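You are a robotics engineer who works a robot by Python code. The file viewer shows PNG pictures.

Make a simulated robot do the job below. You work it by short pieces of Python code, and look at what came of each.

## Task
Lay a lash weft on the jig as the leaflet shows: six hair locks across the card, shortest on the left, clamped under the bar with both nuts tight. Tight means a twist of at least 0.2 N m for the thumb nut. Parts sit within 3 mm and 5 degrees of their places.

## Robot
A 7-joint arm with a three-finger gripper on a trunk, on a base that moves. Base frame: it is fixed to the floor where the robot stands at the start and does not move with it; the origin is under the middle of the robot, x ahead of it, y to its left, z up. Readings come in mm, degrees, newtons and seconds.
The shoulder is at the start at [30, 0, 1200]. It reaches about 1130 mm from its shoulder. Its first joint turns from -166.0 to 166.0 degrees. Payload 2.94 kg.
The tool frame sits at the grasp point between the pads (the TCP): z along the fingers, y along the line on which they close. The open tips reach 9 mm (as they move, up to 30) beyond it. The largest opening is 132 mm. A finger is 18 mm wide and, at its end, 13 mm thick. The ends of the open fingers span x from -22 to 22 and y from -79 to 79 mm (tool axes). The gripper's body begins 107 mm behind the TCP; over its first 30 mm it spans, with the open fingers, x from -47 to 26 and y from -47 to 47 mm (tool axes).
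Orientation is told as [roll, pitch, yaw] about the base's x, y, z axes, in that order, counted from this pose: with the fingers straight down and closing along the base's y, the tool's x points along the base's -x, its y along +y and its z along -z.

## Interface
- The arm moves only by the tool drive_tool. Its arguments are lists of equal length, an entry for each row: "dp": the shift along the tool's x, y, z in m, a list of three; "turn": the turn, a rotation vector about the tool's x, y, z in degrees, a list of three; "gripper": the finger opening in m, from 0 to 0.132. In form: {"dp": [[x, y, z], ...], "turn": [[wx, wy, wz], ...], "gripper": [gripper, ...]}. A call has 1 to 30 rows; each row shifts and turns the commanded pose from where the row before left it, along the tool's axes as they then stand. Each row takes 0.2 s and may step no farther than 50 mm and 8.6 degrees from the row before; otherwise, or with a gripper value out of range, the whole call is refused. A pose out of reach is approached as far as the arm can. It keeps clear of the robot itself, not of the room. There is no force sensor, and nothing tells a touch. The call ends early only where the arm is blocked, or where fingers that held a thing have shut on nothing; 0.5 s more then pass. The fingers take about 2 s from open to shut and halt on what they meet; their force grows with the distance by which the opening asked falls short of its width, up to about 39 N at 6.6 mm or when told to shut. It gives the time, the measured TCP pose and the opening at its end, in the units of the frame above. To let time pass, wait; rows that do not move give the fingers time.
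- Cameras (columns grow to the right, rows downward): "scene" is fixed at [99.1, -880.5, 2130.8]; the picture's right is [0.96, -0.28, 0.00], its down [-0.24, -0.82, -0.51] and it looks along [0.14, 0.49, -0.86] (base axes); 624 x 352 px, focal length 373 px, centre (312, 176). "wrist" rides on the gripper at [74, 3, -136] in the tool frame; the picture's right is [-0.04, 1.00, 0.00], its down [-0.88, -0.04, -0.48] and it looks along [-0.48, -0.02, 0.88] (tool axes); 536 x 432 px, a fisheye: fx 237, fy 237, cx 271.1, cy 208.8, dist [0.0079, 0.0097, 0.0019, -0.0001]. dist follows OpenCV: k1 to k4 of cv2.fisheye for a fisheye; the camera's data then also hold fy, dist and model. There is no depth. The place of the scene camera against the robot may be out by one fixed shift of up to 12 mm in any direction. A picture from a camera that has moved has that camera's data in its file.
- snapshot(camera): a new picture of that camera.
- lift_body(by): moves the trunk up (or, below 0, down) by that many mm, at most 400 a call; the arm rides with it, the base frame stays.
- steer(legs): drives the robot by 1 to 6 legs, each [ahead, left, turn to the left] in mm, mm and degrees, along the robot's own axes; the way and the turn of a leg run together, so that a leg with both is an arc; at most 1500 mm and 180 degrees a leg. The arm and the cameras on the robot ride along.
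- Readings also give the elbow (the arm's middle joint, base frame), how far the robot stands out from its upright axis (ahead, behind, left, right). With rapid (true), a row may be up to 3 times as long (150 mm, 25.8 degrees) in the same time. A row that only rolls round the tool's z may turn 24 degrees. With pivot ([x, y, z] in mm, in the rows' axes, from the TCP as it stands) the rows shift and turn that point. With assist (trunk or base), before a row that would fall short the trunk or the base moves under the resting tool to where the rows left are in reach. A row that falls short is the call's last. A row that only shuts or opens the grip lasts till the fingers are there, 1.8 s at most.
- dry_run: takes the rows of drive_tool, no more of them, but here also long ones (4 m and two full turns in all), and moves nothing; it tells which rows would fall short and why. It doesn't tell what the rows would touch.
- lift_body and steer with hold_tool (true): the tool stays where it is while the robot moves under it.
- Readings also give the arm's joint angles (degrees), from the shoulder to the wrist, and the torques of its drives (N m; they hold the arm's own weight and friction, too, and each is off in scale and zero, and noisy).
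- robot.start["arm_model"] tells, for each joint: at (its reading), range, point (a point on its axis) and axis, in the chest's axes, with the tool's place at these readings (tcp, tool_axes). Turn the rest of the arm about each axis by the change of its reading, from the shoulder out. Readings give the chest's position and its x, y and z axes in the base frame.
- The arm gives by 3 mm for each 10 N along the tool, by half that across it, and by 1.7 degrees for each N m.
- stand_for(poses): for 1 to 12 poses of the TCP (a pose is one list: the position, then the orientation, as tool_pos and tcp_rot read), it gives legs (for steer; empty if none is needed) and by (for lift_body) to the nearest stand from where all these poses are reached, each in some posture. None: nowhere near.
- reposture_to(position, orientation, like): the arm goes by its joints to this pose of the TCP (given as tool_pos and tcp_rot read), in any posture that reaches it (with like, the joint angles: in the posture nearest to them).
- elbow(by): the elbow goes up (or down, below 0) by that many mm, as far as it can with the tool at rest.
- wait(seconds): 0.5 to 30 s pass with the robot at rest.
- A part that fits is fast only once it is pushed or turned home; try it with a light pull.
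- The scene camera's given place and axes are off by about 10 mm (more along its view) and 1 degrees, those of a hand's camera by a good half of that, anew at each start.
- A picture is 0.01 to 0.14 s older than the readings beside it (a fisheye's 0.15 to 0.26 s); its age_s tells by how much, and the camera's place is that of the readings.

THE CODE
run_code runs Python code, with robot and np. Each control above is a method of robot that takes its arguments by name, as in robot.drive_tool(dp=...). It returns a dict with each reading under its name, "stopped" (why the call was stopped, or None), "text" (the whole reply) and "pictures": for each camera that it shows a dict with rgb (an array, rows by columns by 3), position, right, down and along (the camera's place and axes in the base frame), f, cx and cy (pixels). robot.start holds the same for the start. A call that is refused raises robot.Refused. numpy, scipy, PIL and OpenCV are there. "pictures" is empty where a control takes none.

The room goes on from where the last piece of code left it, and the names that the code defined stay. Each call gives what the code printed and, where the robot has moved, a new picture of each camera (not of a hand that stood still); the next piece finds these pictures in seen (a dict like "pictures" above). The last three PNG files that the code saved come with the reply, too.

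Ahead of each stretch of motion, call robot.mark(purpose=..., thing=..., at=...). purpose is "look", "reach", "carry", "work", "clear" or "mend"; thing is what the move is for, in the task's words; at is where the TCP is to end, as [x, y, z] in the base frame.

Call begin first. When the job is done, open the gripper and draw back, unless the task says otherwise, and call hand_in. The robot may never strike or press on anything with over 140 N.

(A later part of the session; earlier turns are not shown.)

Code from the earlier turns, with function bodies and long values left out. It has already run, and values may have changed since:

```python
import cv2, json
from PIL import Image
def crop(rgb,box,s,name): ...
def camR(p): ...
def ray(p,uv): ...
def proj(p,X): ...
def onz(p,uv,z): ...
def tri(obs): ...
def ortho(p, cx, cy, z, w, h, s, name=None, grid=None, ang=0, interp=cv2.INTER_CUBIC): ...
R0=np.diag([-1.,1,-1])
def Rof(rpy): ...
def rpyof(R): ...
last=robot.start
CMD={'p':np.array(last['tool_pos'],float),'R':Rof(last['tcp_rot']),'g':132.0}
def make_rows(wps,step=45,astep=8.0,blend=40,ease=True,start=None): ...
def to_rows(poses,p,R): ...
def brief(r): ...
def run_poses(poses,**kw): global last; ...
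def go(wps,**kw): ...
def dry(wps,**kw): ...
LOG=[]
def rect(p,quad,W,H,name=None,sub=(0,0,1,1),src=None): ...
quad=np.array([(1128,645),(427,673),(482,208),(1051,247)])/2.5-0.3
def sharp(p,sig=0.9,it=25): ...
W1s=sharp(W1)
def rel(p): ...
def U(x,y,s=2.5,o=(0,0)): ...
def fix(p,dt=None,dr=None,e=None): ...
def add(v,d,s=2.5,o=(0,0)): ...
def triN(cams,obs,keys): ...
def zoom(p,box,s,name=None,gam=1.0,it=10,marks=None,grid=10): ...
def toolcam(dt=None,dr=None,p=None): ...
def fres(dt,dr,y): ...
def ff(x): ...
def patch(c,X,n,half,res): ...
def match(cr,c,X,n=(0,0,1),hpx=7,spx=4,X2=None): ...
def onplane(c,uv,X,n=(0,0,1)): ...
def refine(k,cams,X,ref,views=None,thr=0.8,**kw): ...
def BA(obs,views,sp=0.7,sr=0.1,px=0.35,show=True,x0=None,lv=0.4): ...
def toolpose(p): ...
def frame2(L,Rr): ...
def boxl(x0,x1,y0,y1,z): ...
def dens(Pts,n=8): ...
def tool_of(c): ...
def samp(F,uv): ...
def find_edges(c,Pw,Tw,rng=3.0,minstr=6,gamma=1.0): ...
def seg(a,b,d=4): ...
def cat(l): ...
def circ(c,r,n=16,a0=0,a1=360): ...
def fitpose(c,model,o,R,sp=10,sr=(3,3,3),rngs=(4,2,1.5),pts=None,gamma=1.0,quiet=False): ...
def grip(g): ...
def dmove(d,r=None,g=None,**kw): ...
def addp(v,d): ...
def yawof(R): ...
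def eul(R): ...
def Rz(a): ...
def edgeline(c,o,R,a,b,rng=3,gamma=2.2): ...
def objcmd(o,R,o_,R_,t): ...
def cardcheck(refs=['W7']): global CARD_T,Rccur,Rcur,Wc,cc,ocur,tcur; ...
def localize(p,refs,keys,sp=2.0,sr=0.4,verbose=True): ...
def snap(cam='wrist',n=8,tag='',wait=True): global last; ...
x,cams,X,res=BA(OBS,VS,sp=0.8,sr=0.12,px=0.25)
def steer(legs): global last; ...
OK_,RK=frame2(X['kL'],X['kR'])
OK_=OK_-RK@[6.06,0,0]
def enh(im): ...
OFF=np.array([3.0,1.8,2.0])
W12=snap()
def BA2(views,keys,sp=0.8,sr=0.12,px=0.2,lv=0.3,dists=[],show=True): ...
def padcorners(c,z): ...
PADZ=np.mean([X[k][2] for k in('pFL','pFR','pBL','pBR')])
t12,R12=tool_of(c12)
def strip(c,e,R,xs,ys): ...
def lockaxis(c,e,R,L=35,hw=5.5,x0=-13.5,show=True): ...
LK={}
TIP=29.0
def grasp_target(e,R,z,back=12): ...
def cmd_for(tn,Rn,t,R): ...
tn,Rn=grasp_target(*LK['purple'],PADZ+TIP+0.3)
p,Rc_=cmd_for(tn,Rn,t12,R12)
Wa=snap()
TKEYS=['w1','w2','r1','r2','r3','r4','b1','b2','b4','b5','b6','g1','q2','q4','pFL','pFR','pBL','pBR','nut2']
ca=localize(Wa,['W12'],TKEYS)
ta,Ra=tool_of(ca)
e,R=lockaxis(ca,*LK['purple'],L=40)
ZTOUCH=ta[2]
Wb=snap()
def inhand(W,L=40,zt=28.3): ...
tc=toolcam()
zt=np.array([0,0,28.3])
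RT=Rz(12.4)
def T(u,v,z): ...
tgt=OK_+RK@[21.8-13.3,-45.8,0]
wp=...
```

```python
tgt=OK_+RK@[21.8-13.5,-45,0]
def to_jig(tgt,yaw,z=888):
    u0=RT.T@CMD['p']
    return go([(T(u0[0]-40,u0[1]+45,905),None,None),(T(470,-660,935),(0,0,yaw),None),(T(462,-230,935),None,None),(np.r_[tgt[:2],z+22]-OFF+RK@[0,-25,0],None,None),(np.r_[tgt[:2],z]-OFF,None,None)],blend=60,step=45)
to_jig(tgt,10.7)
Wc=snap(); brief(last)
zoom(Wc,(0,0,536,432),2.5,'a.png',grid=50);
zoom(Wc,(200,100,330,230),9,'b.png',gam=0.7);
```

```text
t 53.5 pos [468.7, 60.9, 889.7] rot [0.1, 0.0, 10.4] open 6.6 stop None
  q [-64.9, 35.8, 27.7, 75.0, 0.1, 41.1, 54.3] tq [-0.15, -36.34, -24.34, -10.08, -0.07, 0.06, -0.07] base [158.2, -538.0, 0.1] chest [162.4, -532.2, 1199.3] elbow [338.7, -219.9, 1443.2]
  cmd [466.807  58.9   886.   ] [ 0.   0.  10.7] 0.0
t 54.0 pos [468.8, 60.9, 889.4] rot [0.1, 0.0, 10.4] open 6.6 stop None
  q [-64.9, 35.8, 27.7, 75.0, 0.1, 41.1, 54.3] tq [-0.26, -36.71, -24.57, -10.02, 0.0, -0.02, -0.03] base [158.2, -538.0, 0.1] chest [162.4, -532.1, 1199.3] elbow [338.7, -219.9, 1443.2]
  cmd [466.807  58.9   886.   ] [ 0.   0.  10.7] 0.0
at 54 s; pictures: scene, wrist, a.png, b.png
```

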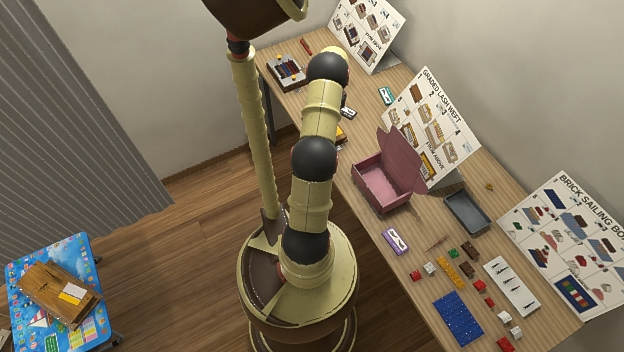

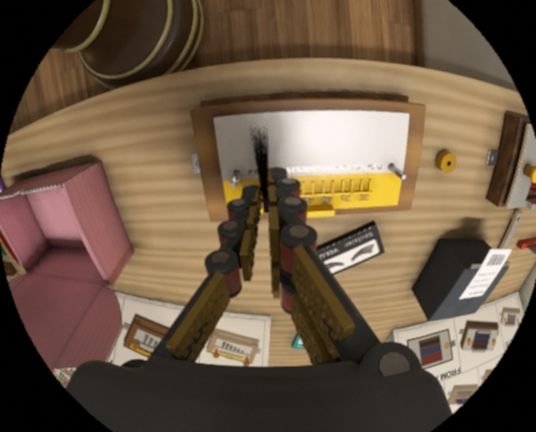

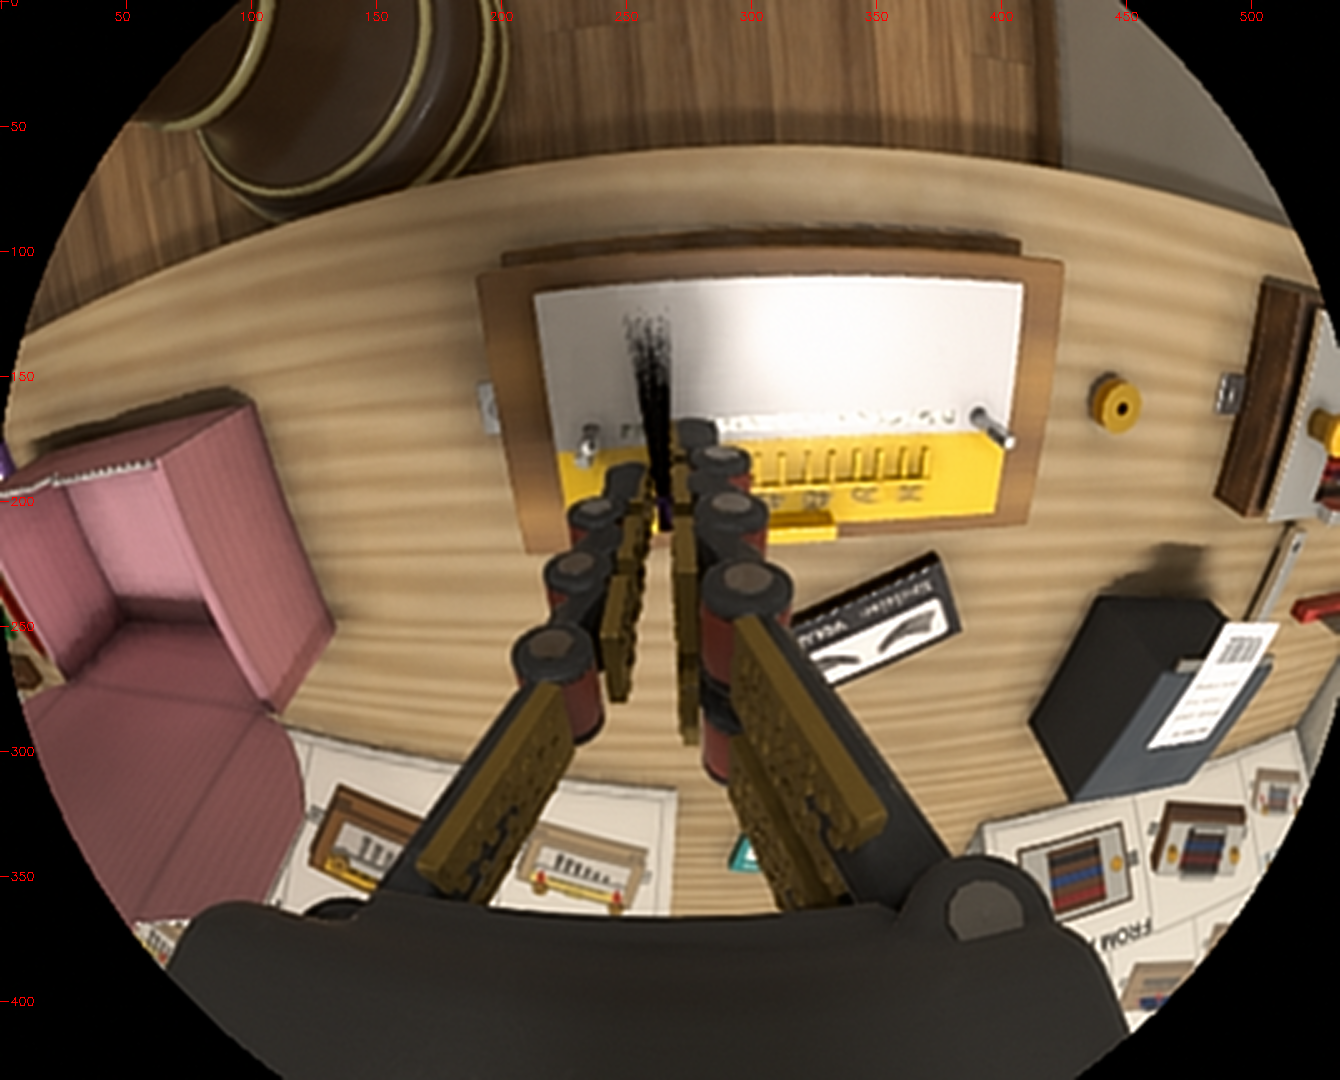

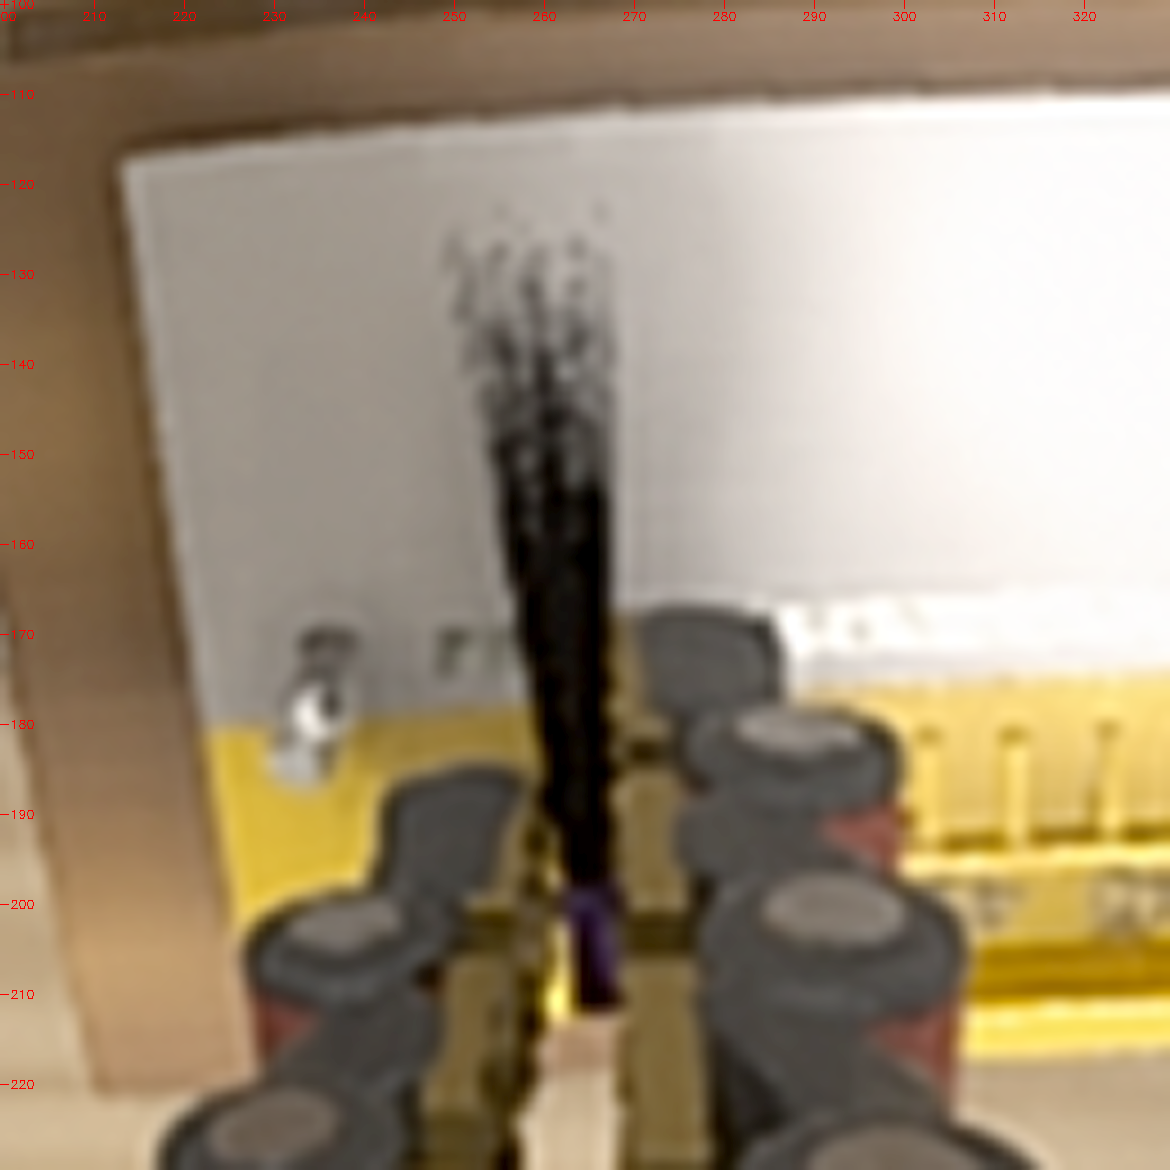

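```python
CARDK=cat([seg((-47,84,0),(39,84,0),3),seg((-47,-84,0),(39,-84,0),3),seg((-49.55,-81,0),(-49.55,81,0),3),seg((41.45,-81,0),(41.45,-22,0),3),seg((41.45,22,0),(41.45,81,0),3),seg((6.06,-62,0),(6.06,62,0),3)])
def fingermask(uv,opening):
    h=opening*0.68; u,v=uv[:,0],uv[:,1]
    return ((v>163)&(u>261+h)&(u<300+h*1.25+(v-180)*0.4))|((v>180)&(u<268-h)&(u>240-h*1.25-(v-180)*0.5))
def card_in(W,o=None,R=None):
    c=fix(W); o=OKc if o is None else o; R=RKc if R is None else R
    keep=~fingermask(proj(c,o+CARDK[0]@R.T),W['open'])
    o,R=fitpose(c,(CARDK[0][keep],CARDK[1][keep]),o,Rz(yawof(R)),sr=(.12,.12,3),gamma=2.2,rngs=(5,2.5,1.5),quiet=True); t,Rt=tool_of(c)
    print(' card',o,eul(R),'| tcp in card',R.T@(t-o),'rel rpy',rpyof(R.T@Rt)); return c,o,R,t,Rt
OKc,RKc=OK_.copy(),RK.copy()
c,OKc,RKc,t,Rt=card_in(Wc)
oo=OKc+RKc@[15,30,0]; ortho(sharp(c,it=15),oo[0],oo[1],OKc[2]+3,100,50,12,'a.png',grid=10,ang=yawof(RKc));
def place_cmd(o,R,t,Rt,eh,dyaw,y,h,xe=21.6):
    Rn=R@Rof((0,0,-dyaw)); tn=o+R@[xe,y,0]-Rn@[eh[0],eh[1],0]+R@[0,0,h]
    return cmd_for(tn,Rn,t,Rt)
EH,DY=np.array([-13.5,0.3]),1.8
p,Rn=place_cmd(OKc,RKc,t,Rt,EH,DY,-45,34.5)
print(p-CMD['p'])
go([(p+[0,0,14],Rn,None),(p,Rn,None)],step=8,blend=5)
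Wd=snap(); brief(last)
c,o,R,t,Rt=card_in(Wd); print('lock end in card',R.T@(t+Rt@[*EH,28.3]-o))
zoom(Wd,(200,100,330,230),9,'b.png',gam=0.7);
```

```text
card [451.62  103.443 826.268] [-0.058  0.146 12.393] | tcp in card [  7.234 -45.352  63.285] rel rpy [ 0.125 -0.115 -1.949]
[  0.676   0.606 -28.787]
t 55.6 pos [470.1, 61.4, 859.2] rot [0.1, 0.0, 10.4] open 6.6 stop None
  q [-64.8, 38.3, 28.4, 73.8, 0.1, 39.0, 54.2] tq [0.22, -37.75, -24.32, -9.93, 0.05, -0.04, -0.03] base [158.2, -538.0, 0.1] chest [162.5, -532.1, 1199.3] elbow [343.7, -213.5, 1424.5]
  cmd [467.483  59.505 857.213] [-0.124  0.116 10.849] 0.0
t 56.1 pos [469.9, 61.8, 859.3] rot [0.1, 0.0, 10.4] open 6.6 stop None
  q [-64.9, 38.4, 28.4, 73.7, 0.1, 39.1, 54.3] tq [-0.45, -36.58, -24.74, -10.22, -0.06, 0.08, 0.01] base [158.2, -538.0, 0.1] chest [162.5, -532.1, 1199.3] elbow [343.7, -213.5, 1424.5]
  cmd [467.483  59.505 857.213] [-0.124  0.116 10.849] 0.0
 card [451.782 103.63  826.05 ] [-0.091  0.188 12.416] | tcp in card [  8.618 -45.134  34.252] rel rpy [ 0.139 -0.102 -1.943]
lock end in card [ 22.173 -45.226   5.977]
at 56 s; pictures: scene, wrist, a.png, b.png
```

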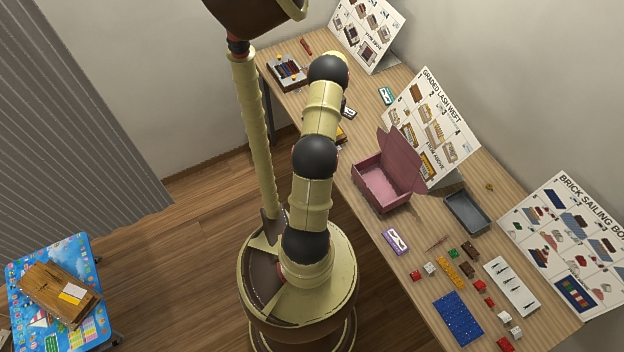

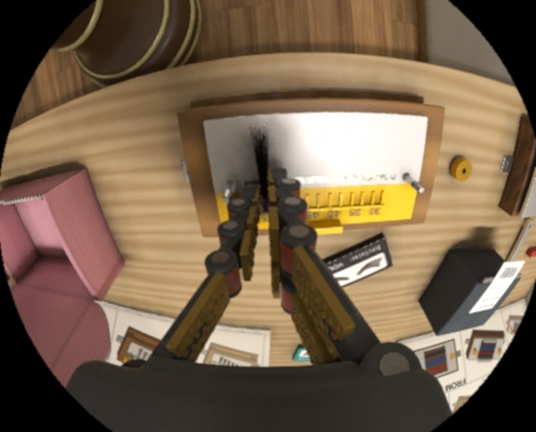

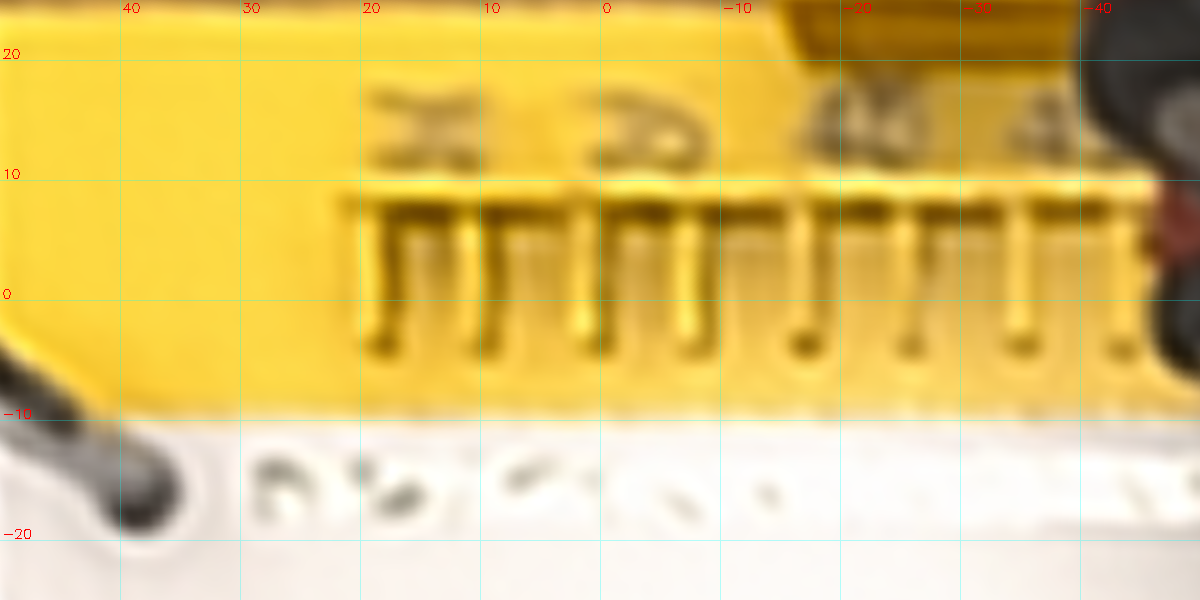

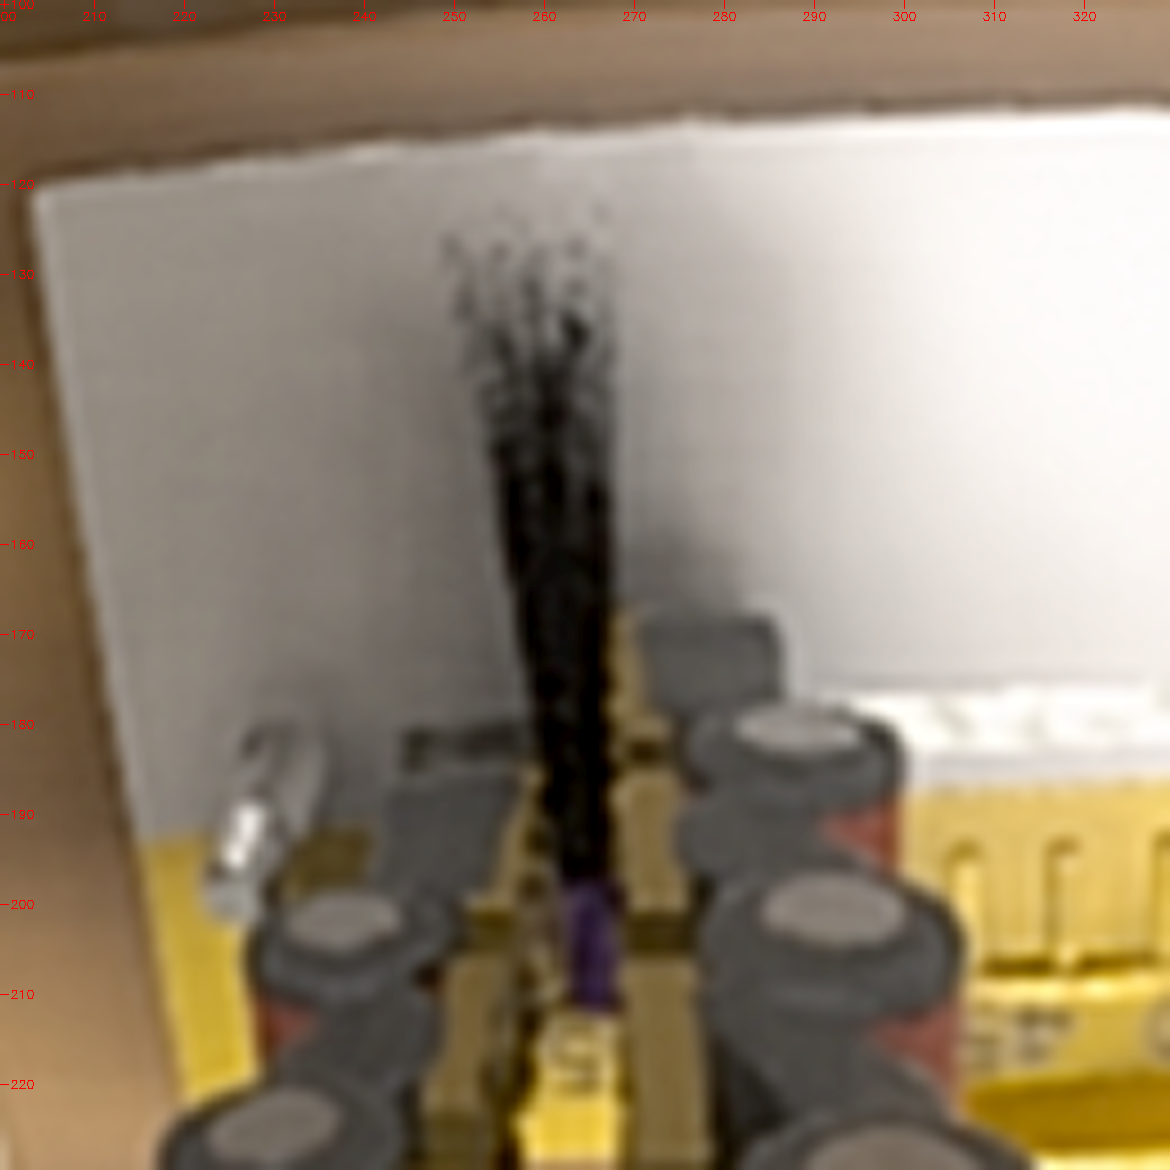

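```python
def release(d,g=10.5):
    p=CMD['p']+RKc@np.array(d,float); R=CMD['R']
    run_poses([(p,R,0),(p,R,0),(p,R,g),(p,R,g),(p,R,g)])
release([0.7,0.2,-1.2])
robot.mark(purpose='clear',thing='longest hair lock (purple sleeve)',at=[470,61,895])
go([(CMD['p']+[0,0,12],None,10.5),(CMD['p']+[0,0,36],None,14)],step=9,blend=5)
We=snap(); brief(last)
c,o,R,t,Rt=card_in(We)
zoom(We,(200,100,330,230),9,'b.png',gam=0.7);
```

```text
t 57.4 pos [470.0, 62.4, 860.1] rot [0.1, 0.1, 10.8] open 10.8 stop None
  q [-64.9, 38.6, 28.3, 73.5, 0.2, 39.3, 53.9] tq [-0.51, -36.63, -23.63, -9.4, -0.02, -0.04, 0.03] base [158.2, -538.0, 0.1] chest [162.4, -532.3, 1199.4] elbow [340.7, -213.9, 1427.1]
  cmd [468.121  59.849 856.011] [-0.124  0.116 10.849] 10.5
t 58.9 pos [471.3, 62.7, 895.4] rot [0.1, 0.2, 10.8] open 13.8 stop None
  q [-64.8, 35.7, 27.3, 74.6, 0.3, 42.2, 53.8] tq [-0.25, -36.18, -24.81, -10.59, 0.02, 0.14, -0.02] base [158.2, -538.0, 0.1] chest [162.5, -532.2, 1199.3] elbow [337.4, -226.0, 1445.3]
  cmd [468.121  59.849 892.011] [-0.124  0.116 10.849] 14.0
t 59.4 pos [471.2, 62.8, 895.3] rot [0.1, 0.2, 10.8] open 13.8 stop None
  q [-64.8, 35.7, 27.3, 74.6, 0.2, 42.2, 53.8] tq [-0.32, -36.56, -24.72, -10.25, 0.01, 0.05, -0.07] base [158.2, -538.0, 0.1] chest [162.5, -532.2, 1199.3] elbow [337.4, -226.0, 1445.3]
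  cmd [468.121  59.849 892.011] [-0.124  0.116 10.849] 14.0
 card [452.349 104.379 825.852] [ 0.014  0.062 12.484] | tcp in card [  9.487 -44.234  70.094] rel rpy [ 0.012  0.209 -1.664]
at 59 s; pictures: scene, wrist, b.png
```

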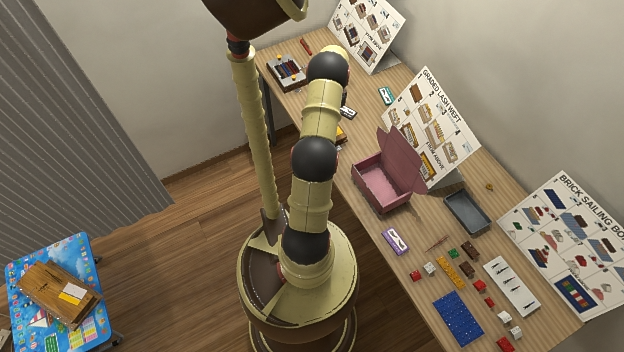

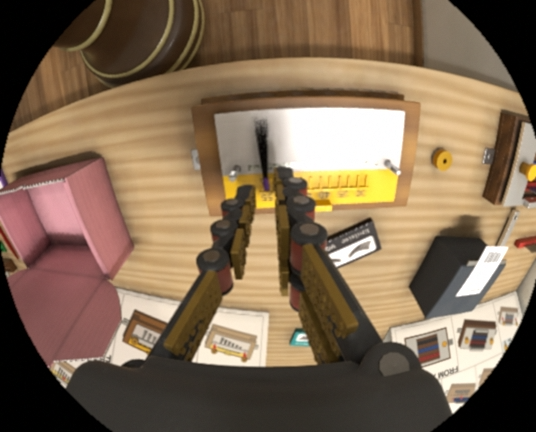

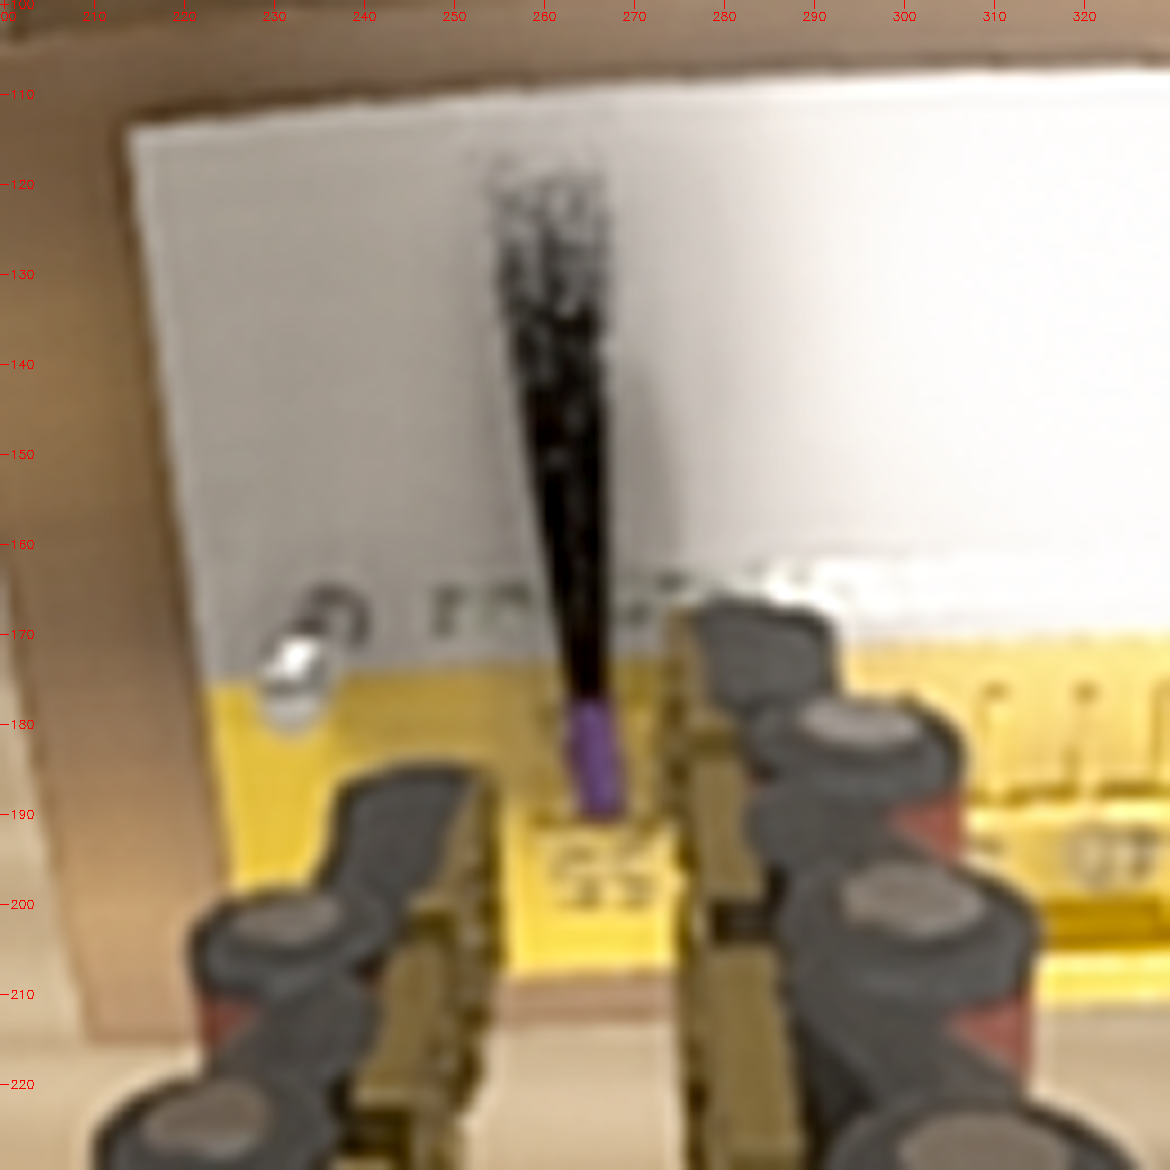

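```python
def lock_on_card(c,o,R,y,L):
    e,Rl=lockaxis(c,o+R@[22,y,2.3],Rz(yawof(R)),L=L,hw=6,show=False); q_=R.T@(e-o); print(' lock y',y,': end',q_[:2].round(2),'yaw',round(yawof(Rl)-yawof(R),2))
lock_on_card(c,o,R,-45,50)
OFFT=np.array([2.4,2.0,1.9]); OFFJ=np.array([2.6,2.4,3.2])
def to_tray(nm,label,h=14,g=13.5):
    tn,Rn=grasp_target(*LK[nm],ZTOUCH+h,back=11.5)
    robot.mark(purpose='reach',thing=label,at=[tn[0],tn[1],ZTOUCH])
    u0=RT.T@CMD['p']; u1=RT.T@tn
    go([(T(462,min(u0[1]-100,-130),935),None,g),(T(470,-660,935),Rn,None),(T(u1[0]-45,u1[1]+50,900),None,None),(tn-OFFT+[0,0,20],None,None),(tn-OFFT,None,None)],blend=50,step=45)
    return tray_look(nm)
def tray_look(nm):
    W=snap(); c=localize(W,['W12'],TKEYS); t,R=tool_of(c); print(' tool',t,rpyof(R),'off',t-CMD['p'])
    LK[nm]=lockaxis(c,*LK[nm],L=dict(red=30,white=33,blue=38,pink=42,green=45)[nm],hw=6); print(' in tool',R.T@(LK[nm][0]-t))
    zoom(W,(200,100,330,230),8,'a.png',gam=0.6,marks=[proj(c,LK[nm][0]),proj(c,LK[nm][0]-LK[nm][1][:,0]*40)])
    return t,R
t,R=to_tray('green','hair lock 50 (green sleeve)')
```

```text
lock y -45 : end [ 22.5 -45. ] yaw 0.67
t 65.2 pos [887.7, -682.9, 833.4] rot [-0.1, -0.3, 9.9] open 13.8 stop None
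  q [11.8, 47.7, 25.7, 63.1, 0.2, 43.0, -21.8] tq [-0.32, -40.41, -25.0, -10.13, -0.07, -0.01, 0.01] base [158.2, -538.0, 0.1] chest [167.2, -539.1, 1203.0] elbow [574.3, -619.5, 1378.1]
  cmd [ 885.791 -684.313  832.227] [0.    0.    9.927] 13.5
 loc e [ 1.334 -0.012  0.701  0.434  0.723 -0.156] n 5 rms 0.51
 tool [ 887.415 -682.21   833.841] [0.589 0.421 9.745] off [1.624 2.103 1.614]
  lock end [ 899.433 -679.841  791.838] yaw 9.8 width [10.1  7.7  5.2] mad 0.06 junction shift 0.0
 in tool [-12.554  -0.13   41.913]
at 66 s; pictures: scene, wrist, a.png
```

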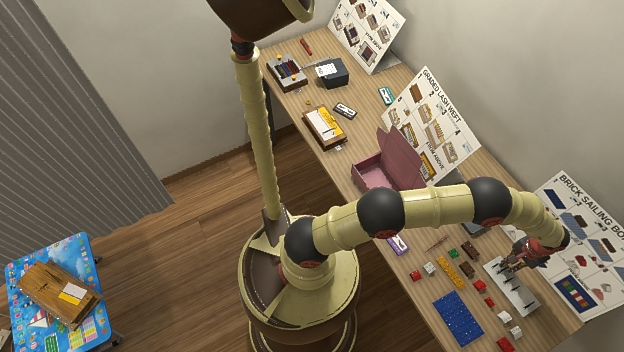

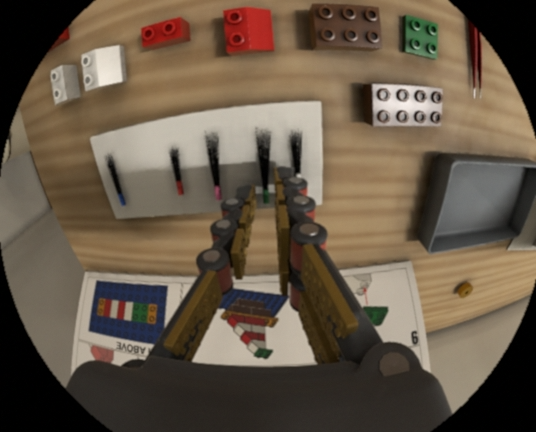

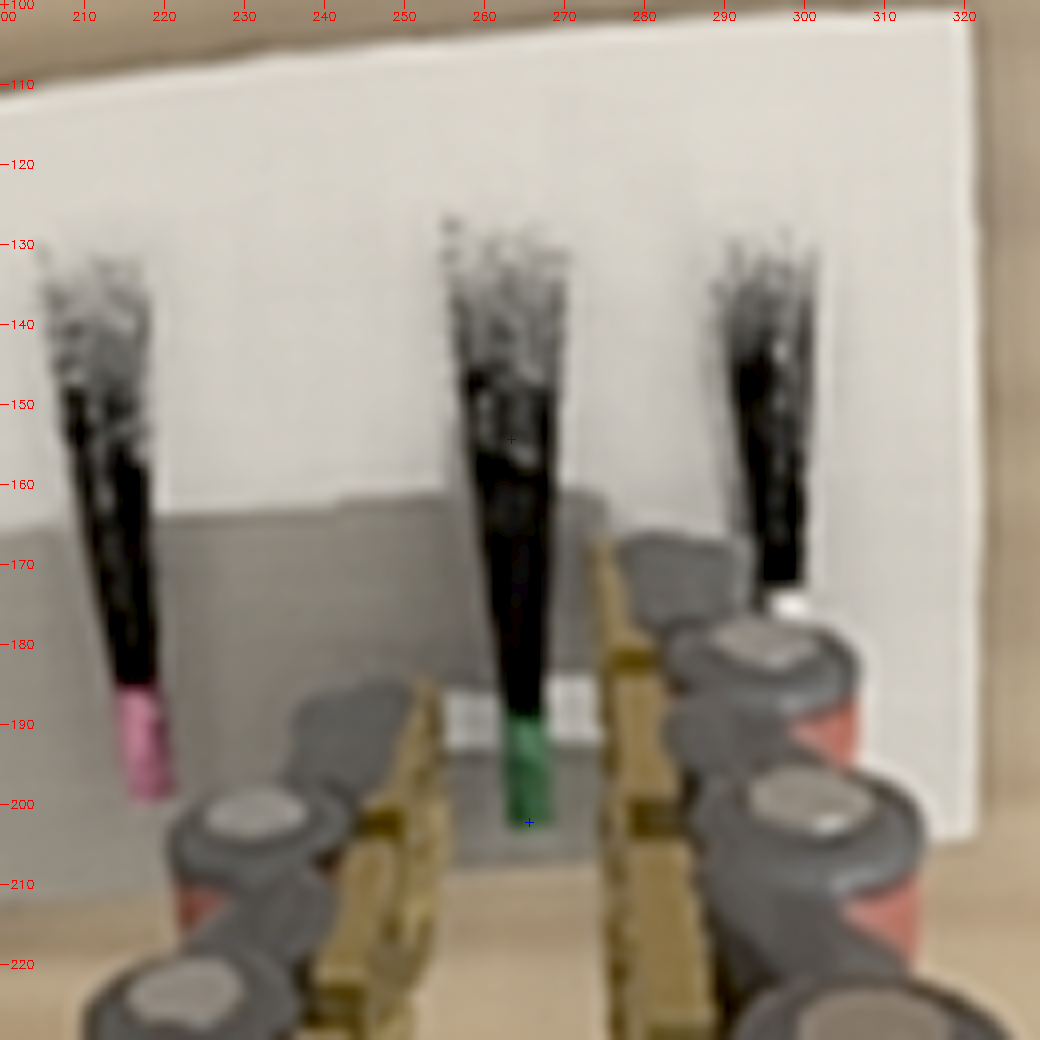

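```python
PAD=cat([seg((-39,99.5,0),(39,99.5,0),3),seg((-39,-99.5,0),(39,-99.5,0),3),seg((-41.8,-97,0),(-41.8,97,0),3),seg((41.8,-97,0),(41.8,97,0),3)])
OP=np.mean([X[k] for k in('pFL','pFR','pBL','pBR')],0); RP=Rz(12.5)
def pad_in(W):
    c=fix(W); keep=~fingermask(proj(c,OP+PAD[0]@RP.T),W['open'])
    o,R=fitpose(c,(PAD[0][keep],PAD[1][keep]),OP,RP,sr=(.12,.12,3),gamma=2.2,rngs=(5,2.5,1.5),quiet=True); t,Rt=tool_of(c)
    print(' pad',o,eul(R),'| tcp in pad',R.T@(t-o),'rel rpy',rpyof(R.T@Rt)); return c,o,R,t,Rt
for W in (W12,Wa,Wb): pad_in(W)
c,o,R,t,Rt=pad_in(Wa); HT=(R.T@(t-o))[2]
LEN=dict(red=30,white=33,blue=38,pink=42,green=45,purple=50)
def tray_look(nm,W=None):
    global ST
    W=W or snap(); c,o,R,t,Rt=pad_in(W)
    e0=LK[nm][0].copy(); q_=R.T@(e0-o); q_[2]=2.3
    e,Rl=lockaxis(c,o+R@q_,LK[nm][1],L=LEN[nm],hw=6); print(' in tool',Rt.T@(e-t))
    zoom(W,(200,100,330,230),6,'a.png',gam=0.6,marks=[proj(c,e),proj(c,e-Rl[:,0]*40)])
    ST=(e,Rl,t,Rt); return t,Rt
tray_look('green',LOG[-1])
def pick(label,y):
    e,Rl,t,Rt=ST
    tn,Rn=grasp_target(e,Rl,e[2]-2.3+HT-0.35,back=12.2); p,Rc_=cmd_for(tn,Rn,t,Rt); print(' move',p-CMD['p'])
    ps=make_rows([(p+[0,0,6],Rc_,None),(p,Rc_,None)],step=6,blend=3)
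    run_poses(ps+[(p,Rc_,CMD['g']),(p,Rc_,0)])
    assert 3.5<last['opening']<8.5
    tgt=OKc+RKc@[22.3-13.5,y,0]
    robot.mark(purpose='carry',thing=label,at=[tgt[0],tgt[1],859])
    u0=RT.T@CMD['p']; yaw=yawof(RKc)-1.8; pj=np.r_[tgt[:2],OKc[2]+48]-OFFJ
    go([(CMD['p']+[0,0,45],None,None),(T(u0[0]-50,u0[1]+55,910),None,None),(T(470,-660,935),(0,0,yaw),None),(T(462,-230,935),None,None),(pj+[0,0,50]+RKc@[0,-12,0],None,None),(pj+[0,0,25],None,None),(pj,None,None)],blend=40,step=45)
    return jig_look()
def jig_look():
    global SJ
    W=snap(); print(' open',last['opening'],'tq',last['joint torques']); SJ=card_in(W); c,o,R,t,Rt=SJ
    # lock in the hand, from the picture
    zt=28.3; eh=np.array([-13.5,0.3,zt]); Rl=Rt@R0@Rz(1.8); e=t+Rt@eh
    xs=np.arange(-16,4,0.1); pr=strip(c,e,Rl,xs,np.array([-.6,0,.6])).mean(1); g=np.linalg.norm(np.gradient(pr**(1/2.2),axis=0),axis=1)
    xj=xs[:100][g[:100].argmax()]; xe=xs[120:][g[120:].argmax()]
    print(' junction',round(xj,2),'end',round(xe,2))
    zoom(W,(225,110,305,230),9,'b.png',gam=0.6,marks=[proj(c,e),proj(c,e-Rl[:,0]*11),proj(c,e-Rl[:,0]*35),proj(c,e-Rl[:,0]*45),proj(c,e-Rl[:,0]*55)])
    return W
Wf=pick('hair lock 50 (green sleeve)',-27)
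```

```text
pad [ 875.335 -739.608  789.478] [-0.066 -0.232 12.402] | tcp in pad [ 26.915 -42.003  52.486] rel rpy [ 0.225  0.482 14.151]
 pad [ 876.575 -738.784  789.69 ] [-0.117 -0.274 12.463] | tcp in pad [ 25.514 -41.56   30.629] rel rpy [ 0.155  0.12  14.666]
 pad [ 877.274 -740.487  789.242] [-0.014 -0.247 12.441] | tcp in pad [ 25.114 -39.536  54.434] rel rpy [-0.012 -0.06  14.646]
 pad [ 876.575 -738.784  789.69 ] [-0.117 -0.274 12.463] | tcp in pad [ 25.514 -41.56   30.629] rel rpy [ 0.155  0.12  14.666]
 pad [ 877.132 -740.726  789.661] [ 0.155 -0.31  12.635] | tcp in pad [23.187 54.157 44.108] rel rpy [-0.132  0.084 -2.735]
  lock end [ 900.121 -680.898  792.298] yaw 9.99 width [10.2  7.7  5.2] mad 0.1 junction shift 0.5
 in tool [-12.431  -0.113  41.789]
 move [  0.402  -0.036 -13.763]
t 67.8 pos [887.5, -683.0, 819.2] rot [0.0, 0.1, 10.0] open 6.5 stop None
  q [11.8, 49.3, 25.7, 62.1, 0.2, 42.7, -21.8] tq [-0.07, -41.06, -24.87, -10.03, -0.04, 0.06, -0.06] base [158.2, -538.0, 0.1] chest [167.2, -539.1, 1202.9] elbow [576.4, -618.8, 1368.2]
  cmd [ 886.193 -684.349  818.464] [-0.038  0.218 10.012] 0
t 74.2 pos [467.3, 79.1, 874.8] rot [0.0, 0.1, 10.4] open 6.5 stop None
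  q [-65.7, 38.7, 28.6, 70.6, 0.2, 41.9, 55.2] tq [0.07, -37.65, -24.7, -9.95, 0.02, -0.05, -0.07] base [158.2, -538.0, 0.1] chest [161.5, -531.7, 1202.6] elbow [337.6, -210.2, 1425.8]
  cmd [463.41   76.561 871.068] [ 0.     0.    10.593] 0.0
 open 6.5 tq [-0.48, -37.51, -24.72, -10.25, -0.03, 0.02, -0.04]
 card [452.047 104.547 826.071] [-0.078  0.122 12.49 ] | tcp in card [  8.374 -28.328  48.904] rel rpy [-0.01   0.046 -2.045]
 junction -12.3 end -0.2
at 75 s; pictures: scene, wrist, a.png, b.png
```

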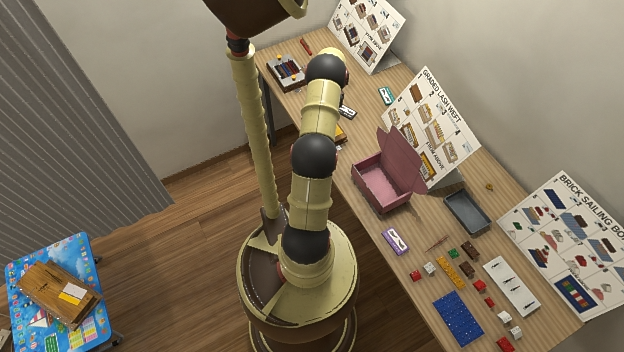

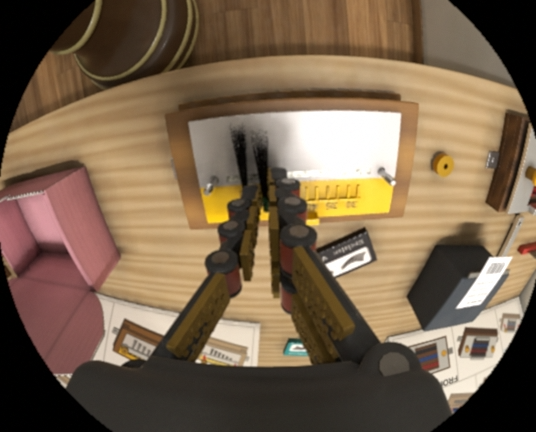

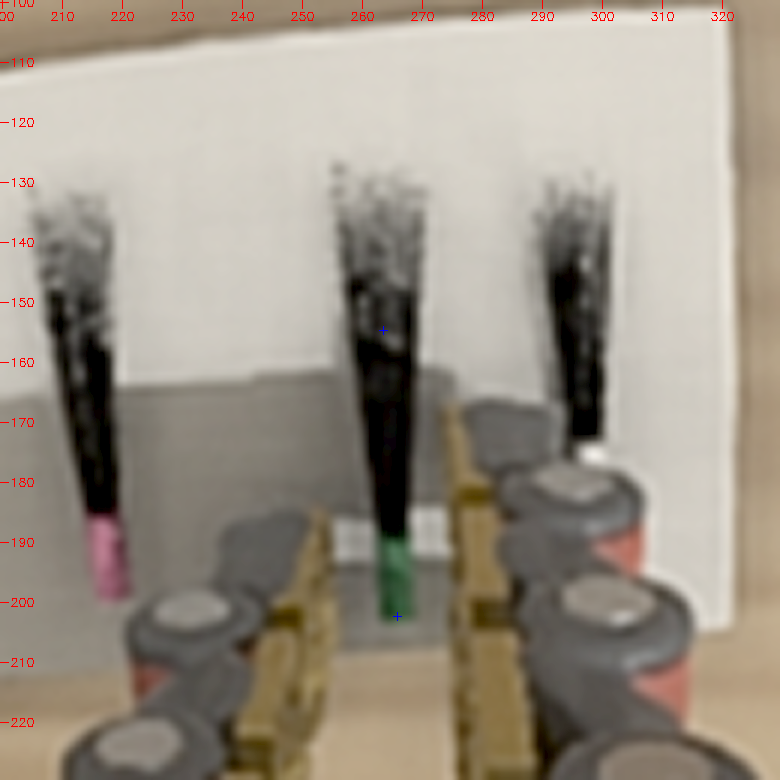

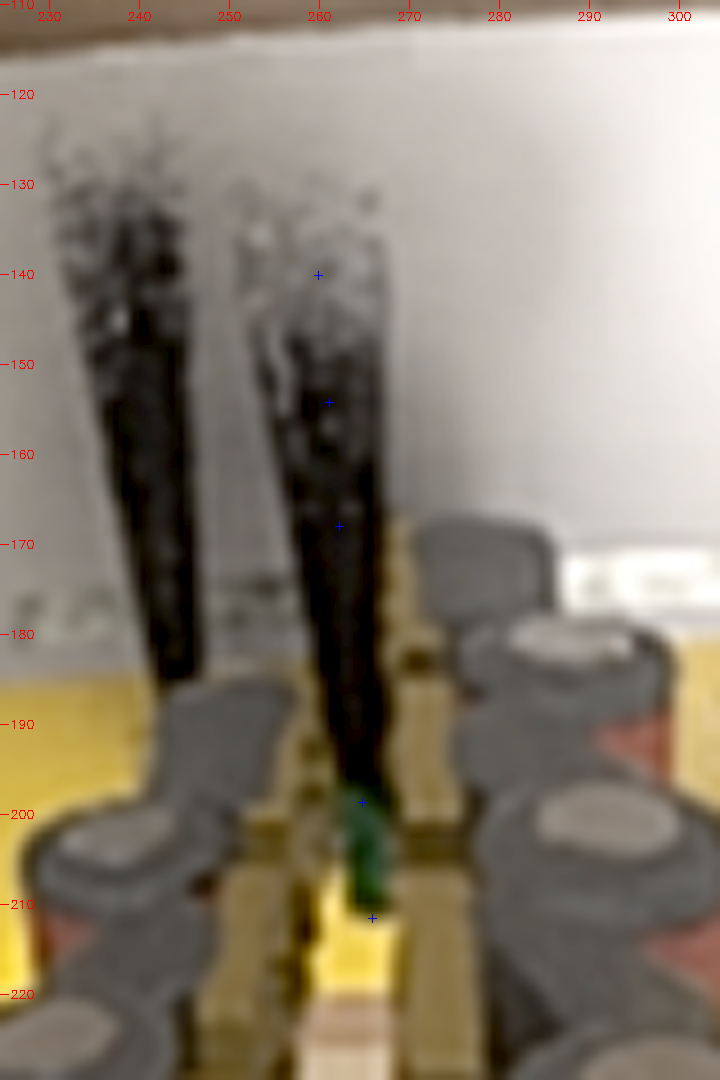

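```python
def put(label,y,eh,dy,L,xe=22.5,h=33.7):
    global OKc,RKc
    c,o,R,t,Rt=SJ; OKc,RKc=o,R
    p,Rn=place_cmd(o,R,t,Rt,eh,dy,y,h,xe); print(' move',p-CMD['p'])
    go([(p+[0,0,9],Rn,None),(p,Rn,None)],step=5,blend=3)
    W=snap(); c,o,R,t,Rt=card_in(W); q_=R.T@(t+Rt@[*eh,28.3]-o); print(' lock end in card',q_,'tq',last['joint torques'])
    d=np.array([xe-q_[0],y-q_[1],0]); assert np.abs(d).max()<2.5
    g=round(last['opening']+3.4,1); p=CMD['p']; Rn=CMD['R']; rows=[]
    if abs(d[1])>0.6 or d[0]<-0.6 or d[0]>0.9: p=p+R@d; rows=[(p,Rn,0)]*2
    run_poses(rows+[(p,Rn,g)]*3)
    robot.mark(purpose='clear',thing=label,at=(t+[0,0,36]).tolist())
    go([(p+[0,0,12],None,g),(p+[0,0,36],None,13.5)],step=9,blend=5)
    W=snap(); c,o,R,t,Rt=card_in(W)
    for yy,LL in zip((-45,-27,-9,9,27,45),(50,46,42,38,34,30)):
        if yy<=y: lock_on_card(c,o,R,yy,LL)
    ortho(sharp(c,it=10),o[0],o[1],o[2]+2.5,180,100,7,'b.png',grid=9,ang=yawof(R))
    return W
Wg=put('hair lock 50 (green sleeve)',-27,(-13.0,0.3),2.3,45)
```

```text
move [  0.736   1.729 -15.209]
t 76.0 pos [467.0, 79.2, 859.1] rot [0.0, 0.1, 10.4] open 6.5 stop None
  q [-65.7, 40.2, 28.8, 69.7, 0.1, 41.0, 55.2] tq [-0.77, -38.5, -24.69, -9.95, -0.08, 0.01, -0.03] base [158.2, -538.0, 0.1] chest [161.6, -531.5, 1202.6] elbow [341.5, -204.5, 1417.1]
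  cmd [464.146  78.289 855.859] [ 0.009 -0.046 10.338] 0.0
 card [452.11  103.849 825.648] [-0.052  0.059 12.515] | tcp in card [  9.667 -26.831  33.77 ] rel rpy [ 0.016  0.049 -2.035]
 lock end in card [ 22.645 -26.984   5.459] tq [-0.35, -38.25, -24.98, -10.21, -0.07, 0.02, -0.03]
t 77.6 pos [467.3, 79.6, 859.4] rot [0.5, 0.0, 10.4] open 10.1 stop None
  q [-65.7, 40.0, 29.0, 69.9, 0.3, 40.5, 55.0] tq [-0.07, -38.03, -24.61, -9.81, -0.01, -0.09, 0.0] base [158.2, -538.0, 0.1] chest [161.6, -531.6, 1202.6] elbow [340.7, -206.2, 1418.4]
  cmd [464.146  78.289 855.859] [ 0.009 -0.046 10.338] 9.9
t 79.1 pos [468.7, 80.8, 896.4] rot [0.5, 0.0, 10.4] open 14.2 stop None
  q [-65.6, 37.0, 28.1, 71.1, 0.3, 43.1, 55.0] tq [-0.31, -36.44, -24.99, -10.63, 0.03, 0.12, -0.01] base [158.2, -538.0, 0.1] chest [161.6, -531.7, 1202.6] elbow [335.1, -215.8, 1441.2]
  cmd [464.146  78.289 891.859] [ 0.009 -0.046 10.338] 13.5
 card [452.779 103.855 826.603] [-0.087  0.089 12.551] | tcp in card [ 10.308 -26.445  69.62 ] rel rpy [ 0.346 -0.013 -2.117]
 lock y -45 : end [ 21.4  -45.32] yaw 0.56
 lock y -27 : end [ 20.8  -27.71] yaw -0.5
at 80 s; pictures: scene, wrist, b.png
```

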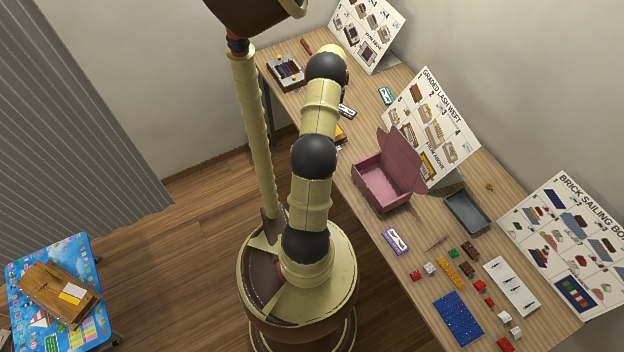

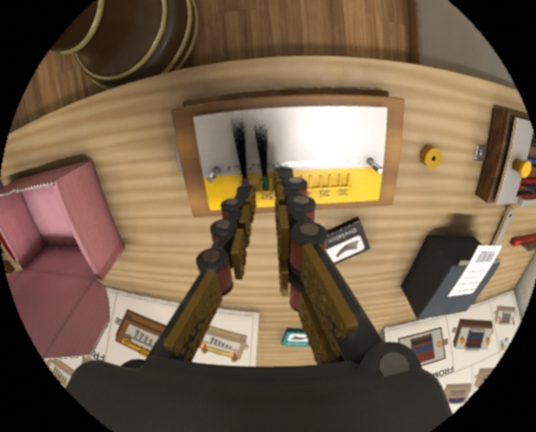

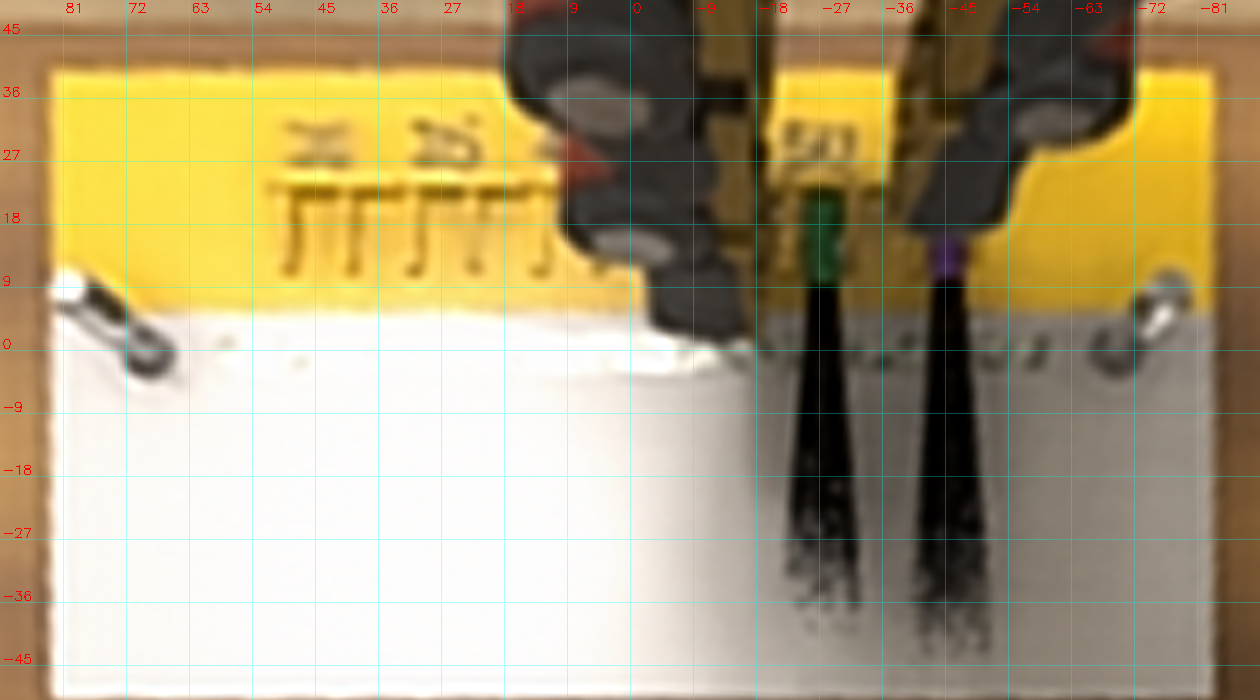

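```python
ims=[]
for W in (We,Wg):
    c,o,R,t,Rt=card_in(W); oo=o+R@[20,-36,0]
    ims.append(((ortho(sharp(c,it=20),oo[0],oo[1],o[2]+3,40,40,18,grid=5,ang=yawof(R))/255.)**0.7*255).astype(np.uint8))
Image.fromarray(np.hstack(ims)).save('a.png')
# the leaflet's top view, in card millimetres
qq=np.array([(886,211),(1316,211),(1314,446),(886,450)],float)
src=rect(W1s,quad,1500,620,sub=(0.27,0.55,1,0.97))
M=cv2.getPerspectiveTransform(np.float32(qq),np.float32([(630-84*7,350-41.45*7),(630+84*7,350-41.45*7),(630+84*7,350+49.55*7),(630-84*7,350+49.55*7)]))
im=cv2.warpPerspective(src,M,(1260,720),flags=cv2.INTER_CUBIC)
for xx in (0,6,23): cv2.line(im,(0,350-xx*7),(1260,350-xx*7),(0,255,255),1)
for yy in (-70,-45,-27,-9,9,27,45,70): cv2.line(im,(630-yy*7,0),(630-yy*7,720),(0,255,255),1)
Image.fromarray(im).save('b.png')
```

```text
card [452.346 104.378 825.847] [ 0.022  0.073 12.479] | tcp in card [  9.481 -44.223  70.108] rel rpy [ 0.005  0.198 -1.659]
 card [452.779 103.855 826.603] [-0.087  0.089 12.551] | tcp in card [ 10.308 -26.445  69.62 ] rel rpy [ 0.346 -0.013 -2.117]
at 80 s; pictures: a.png, b.png
```

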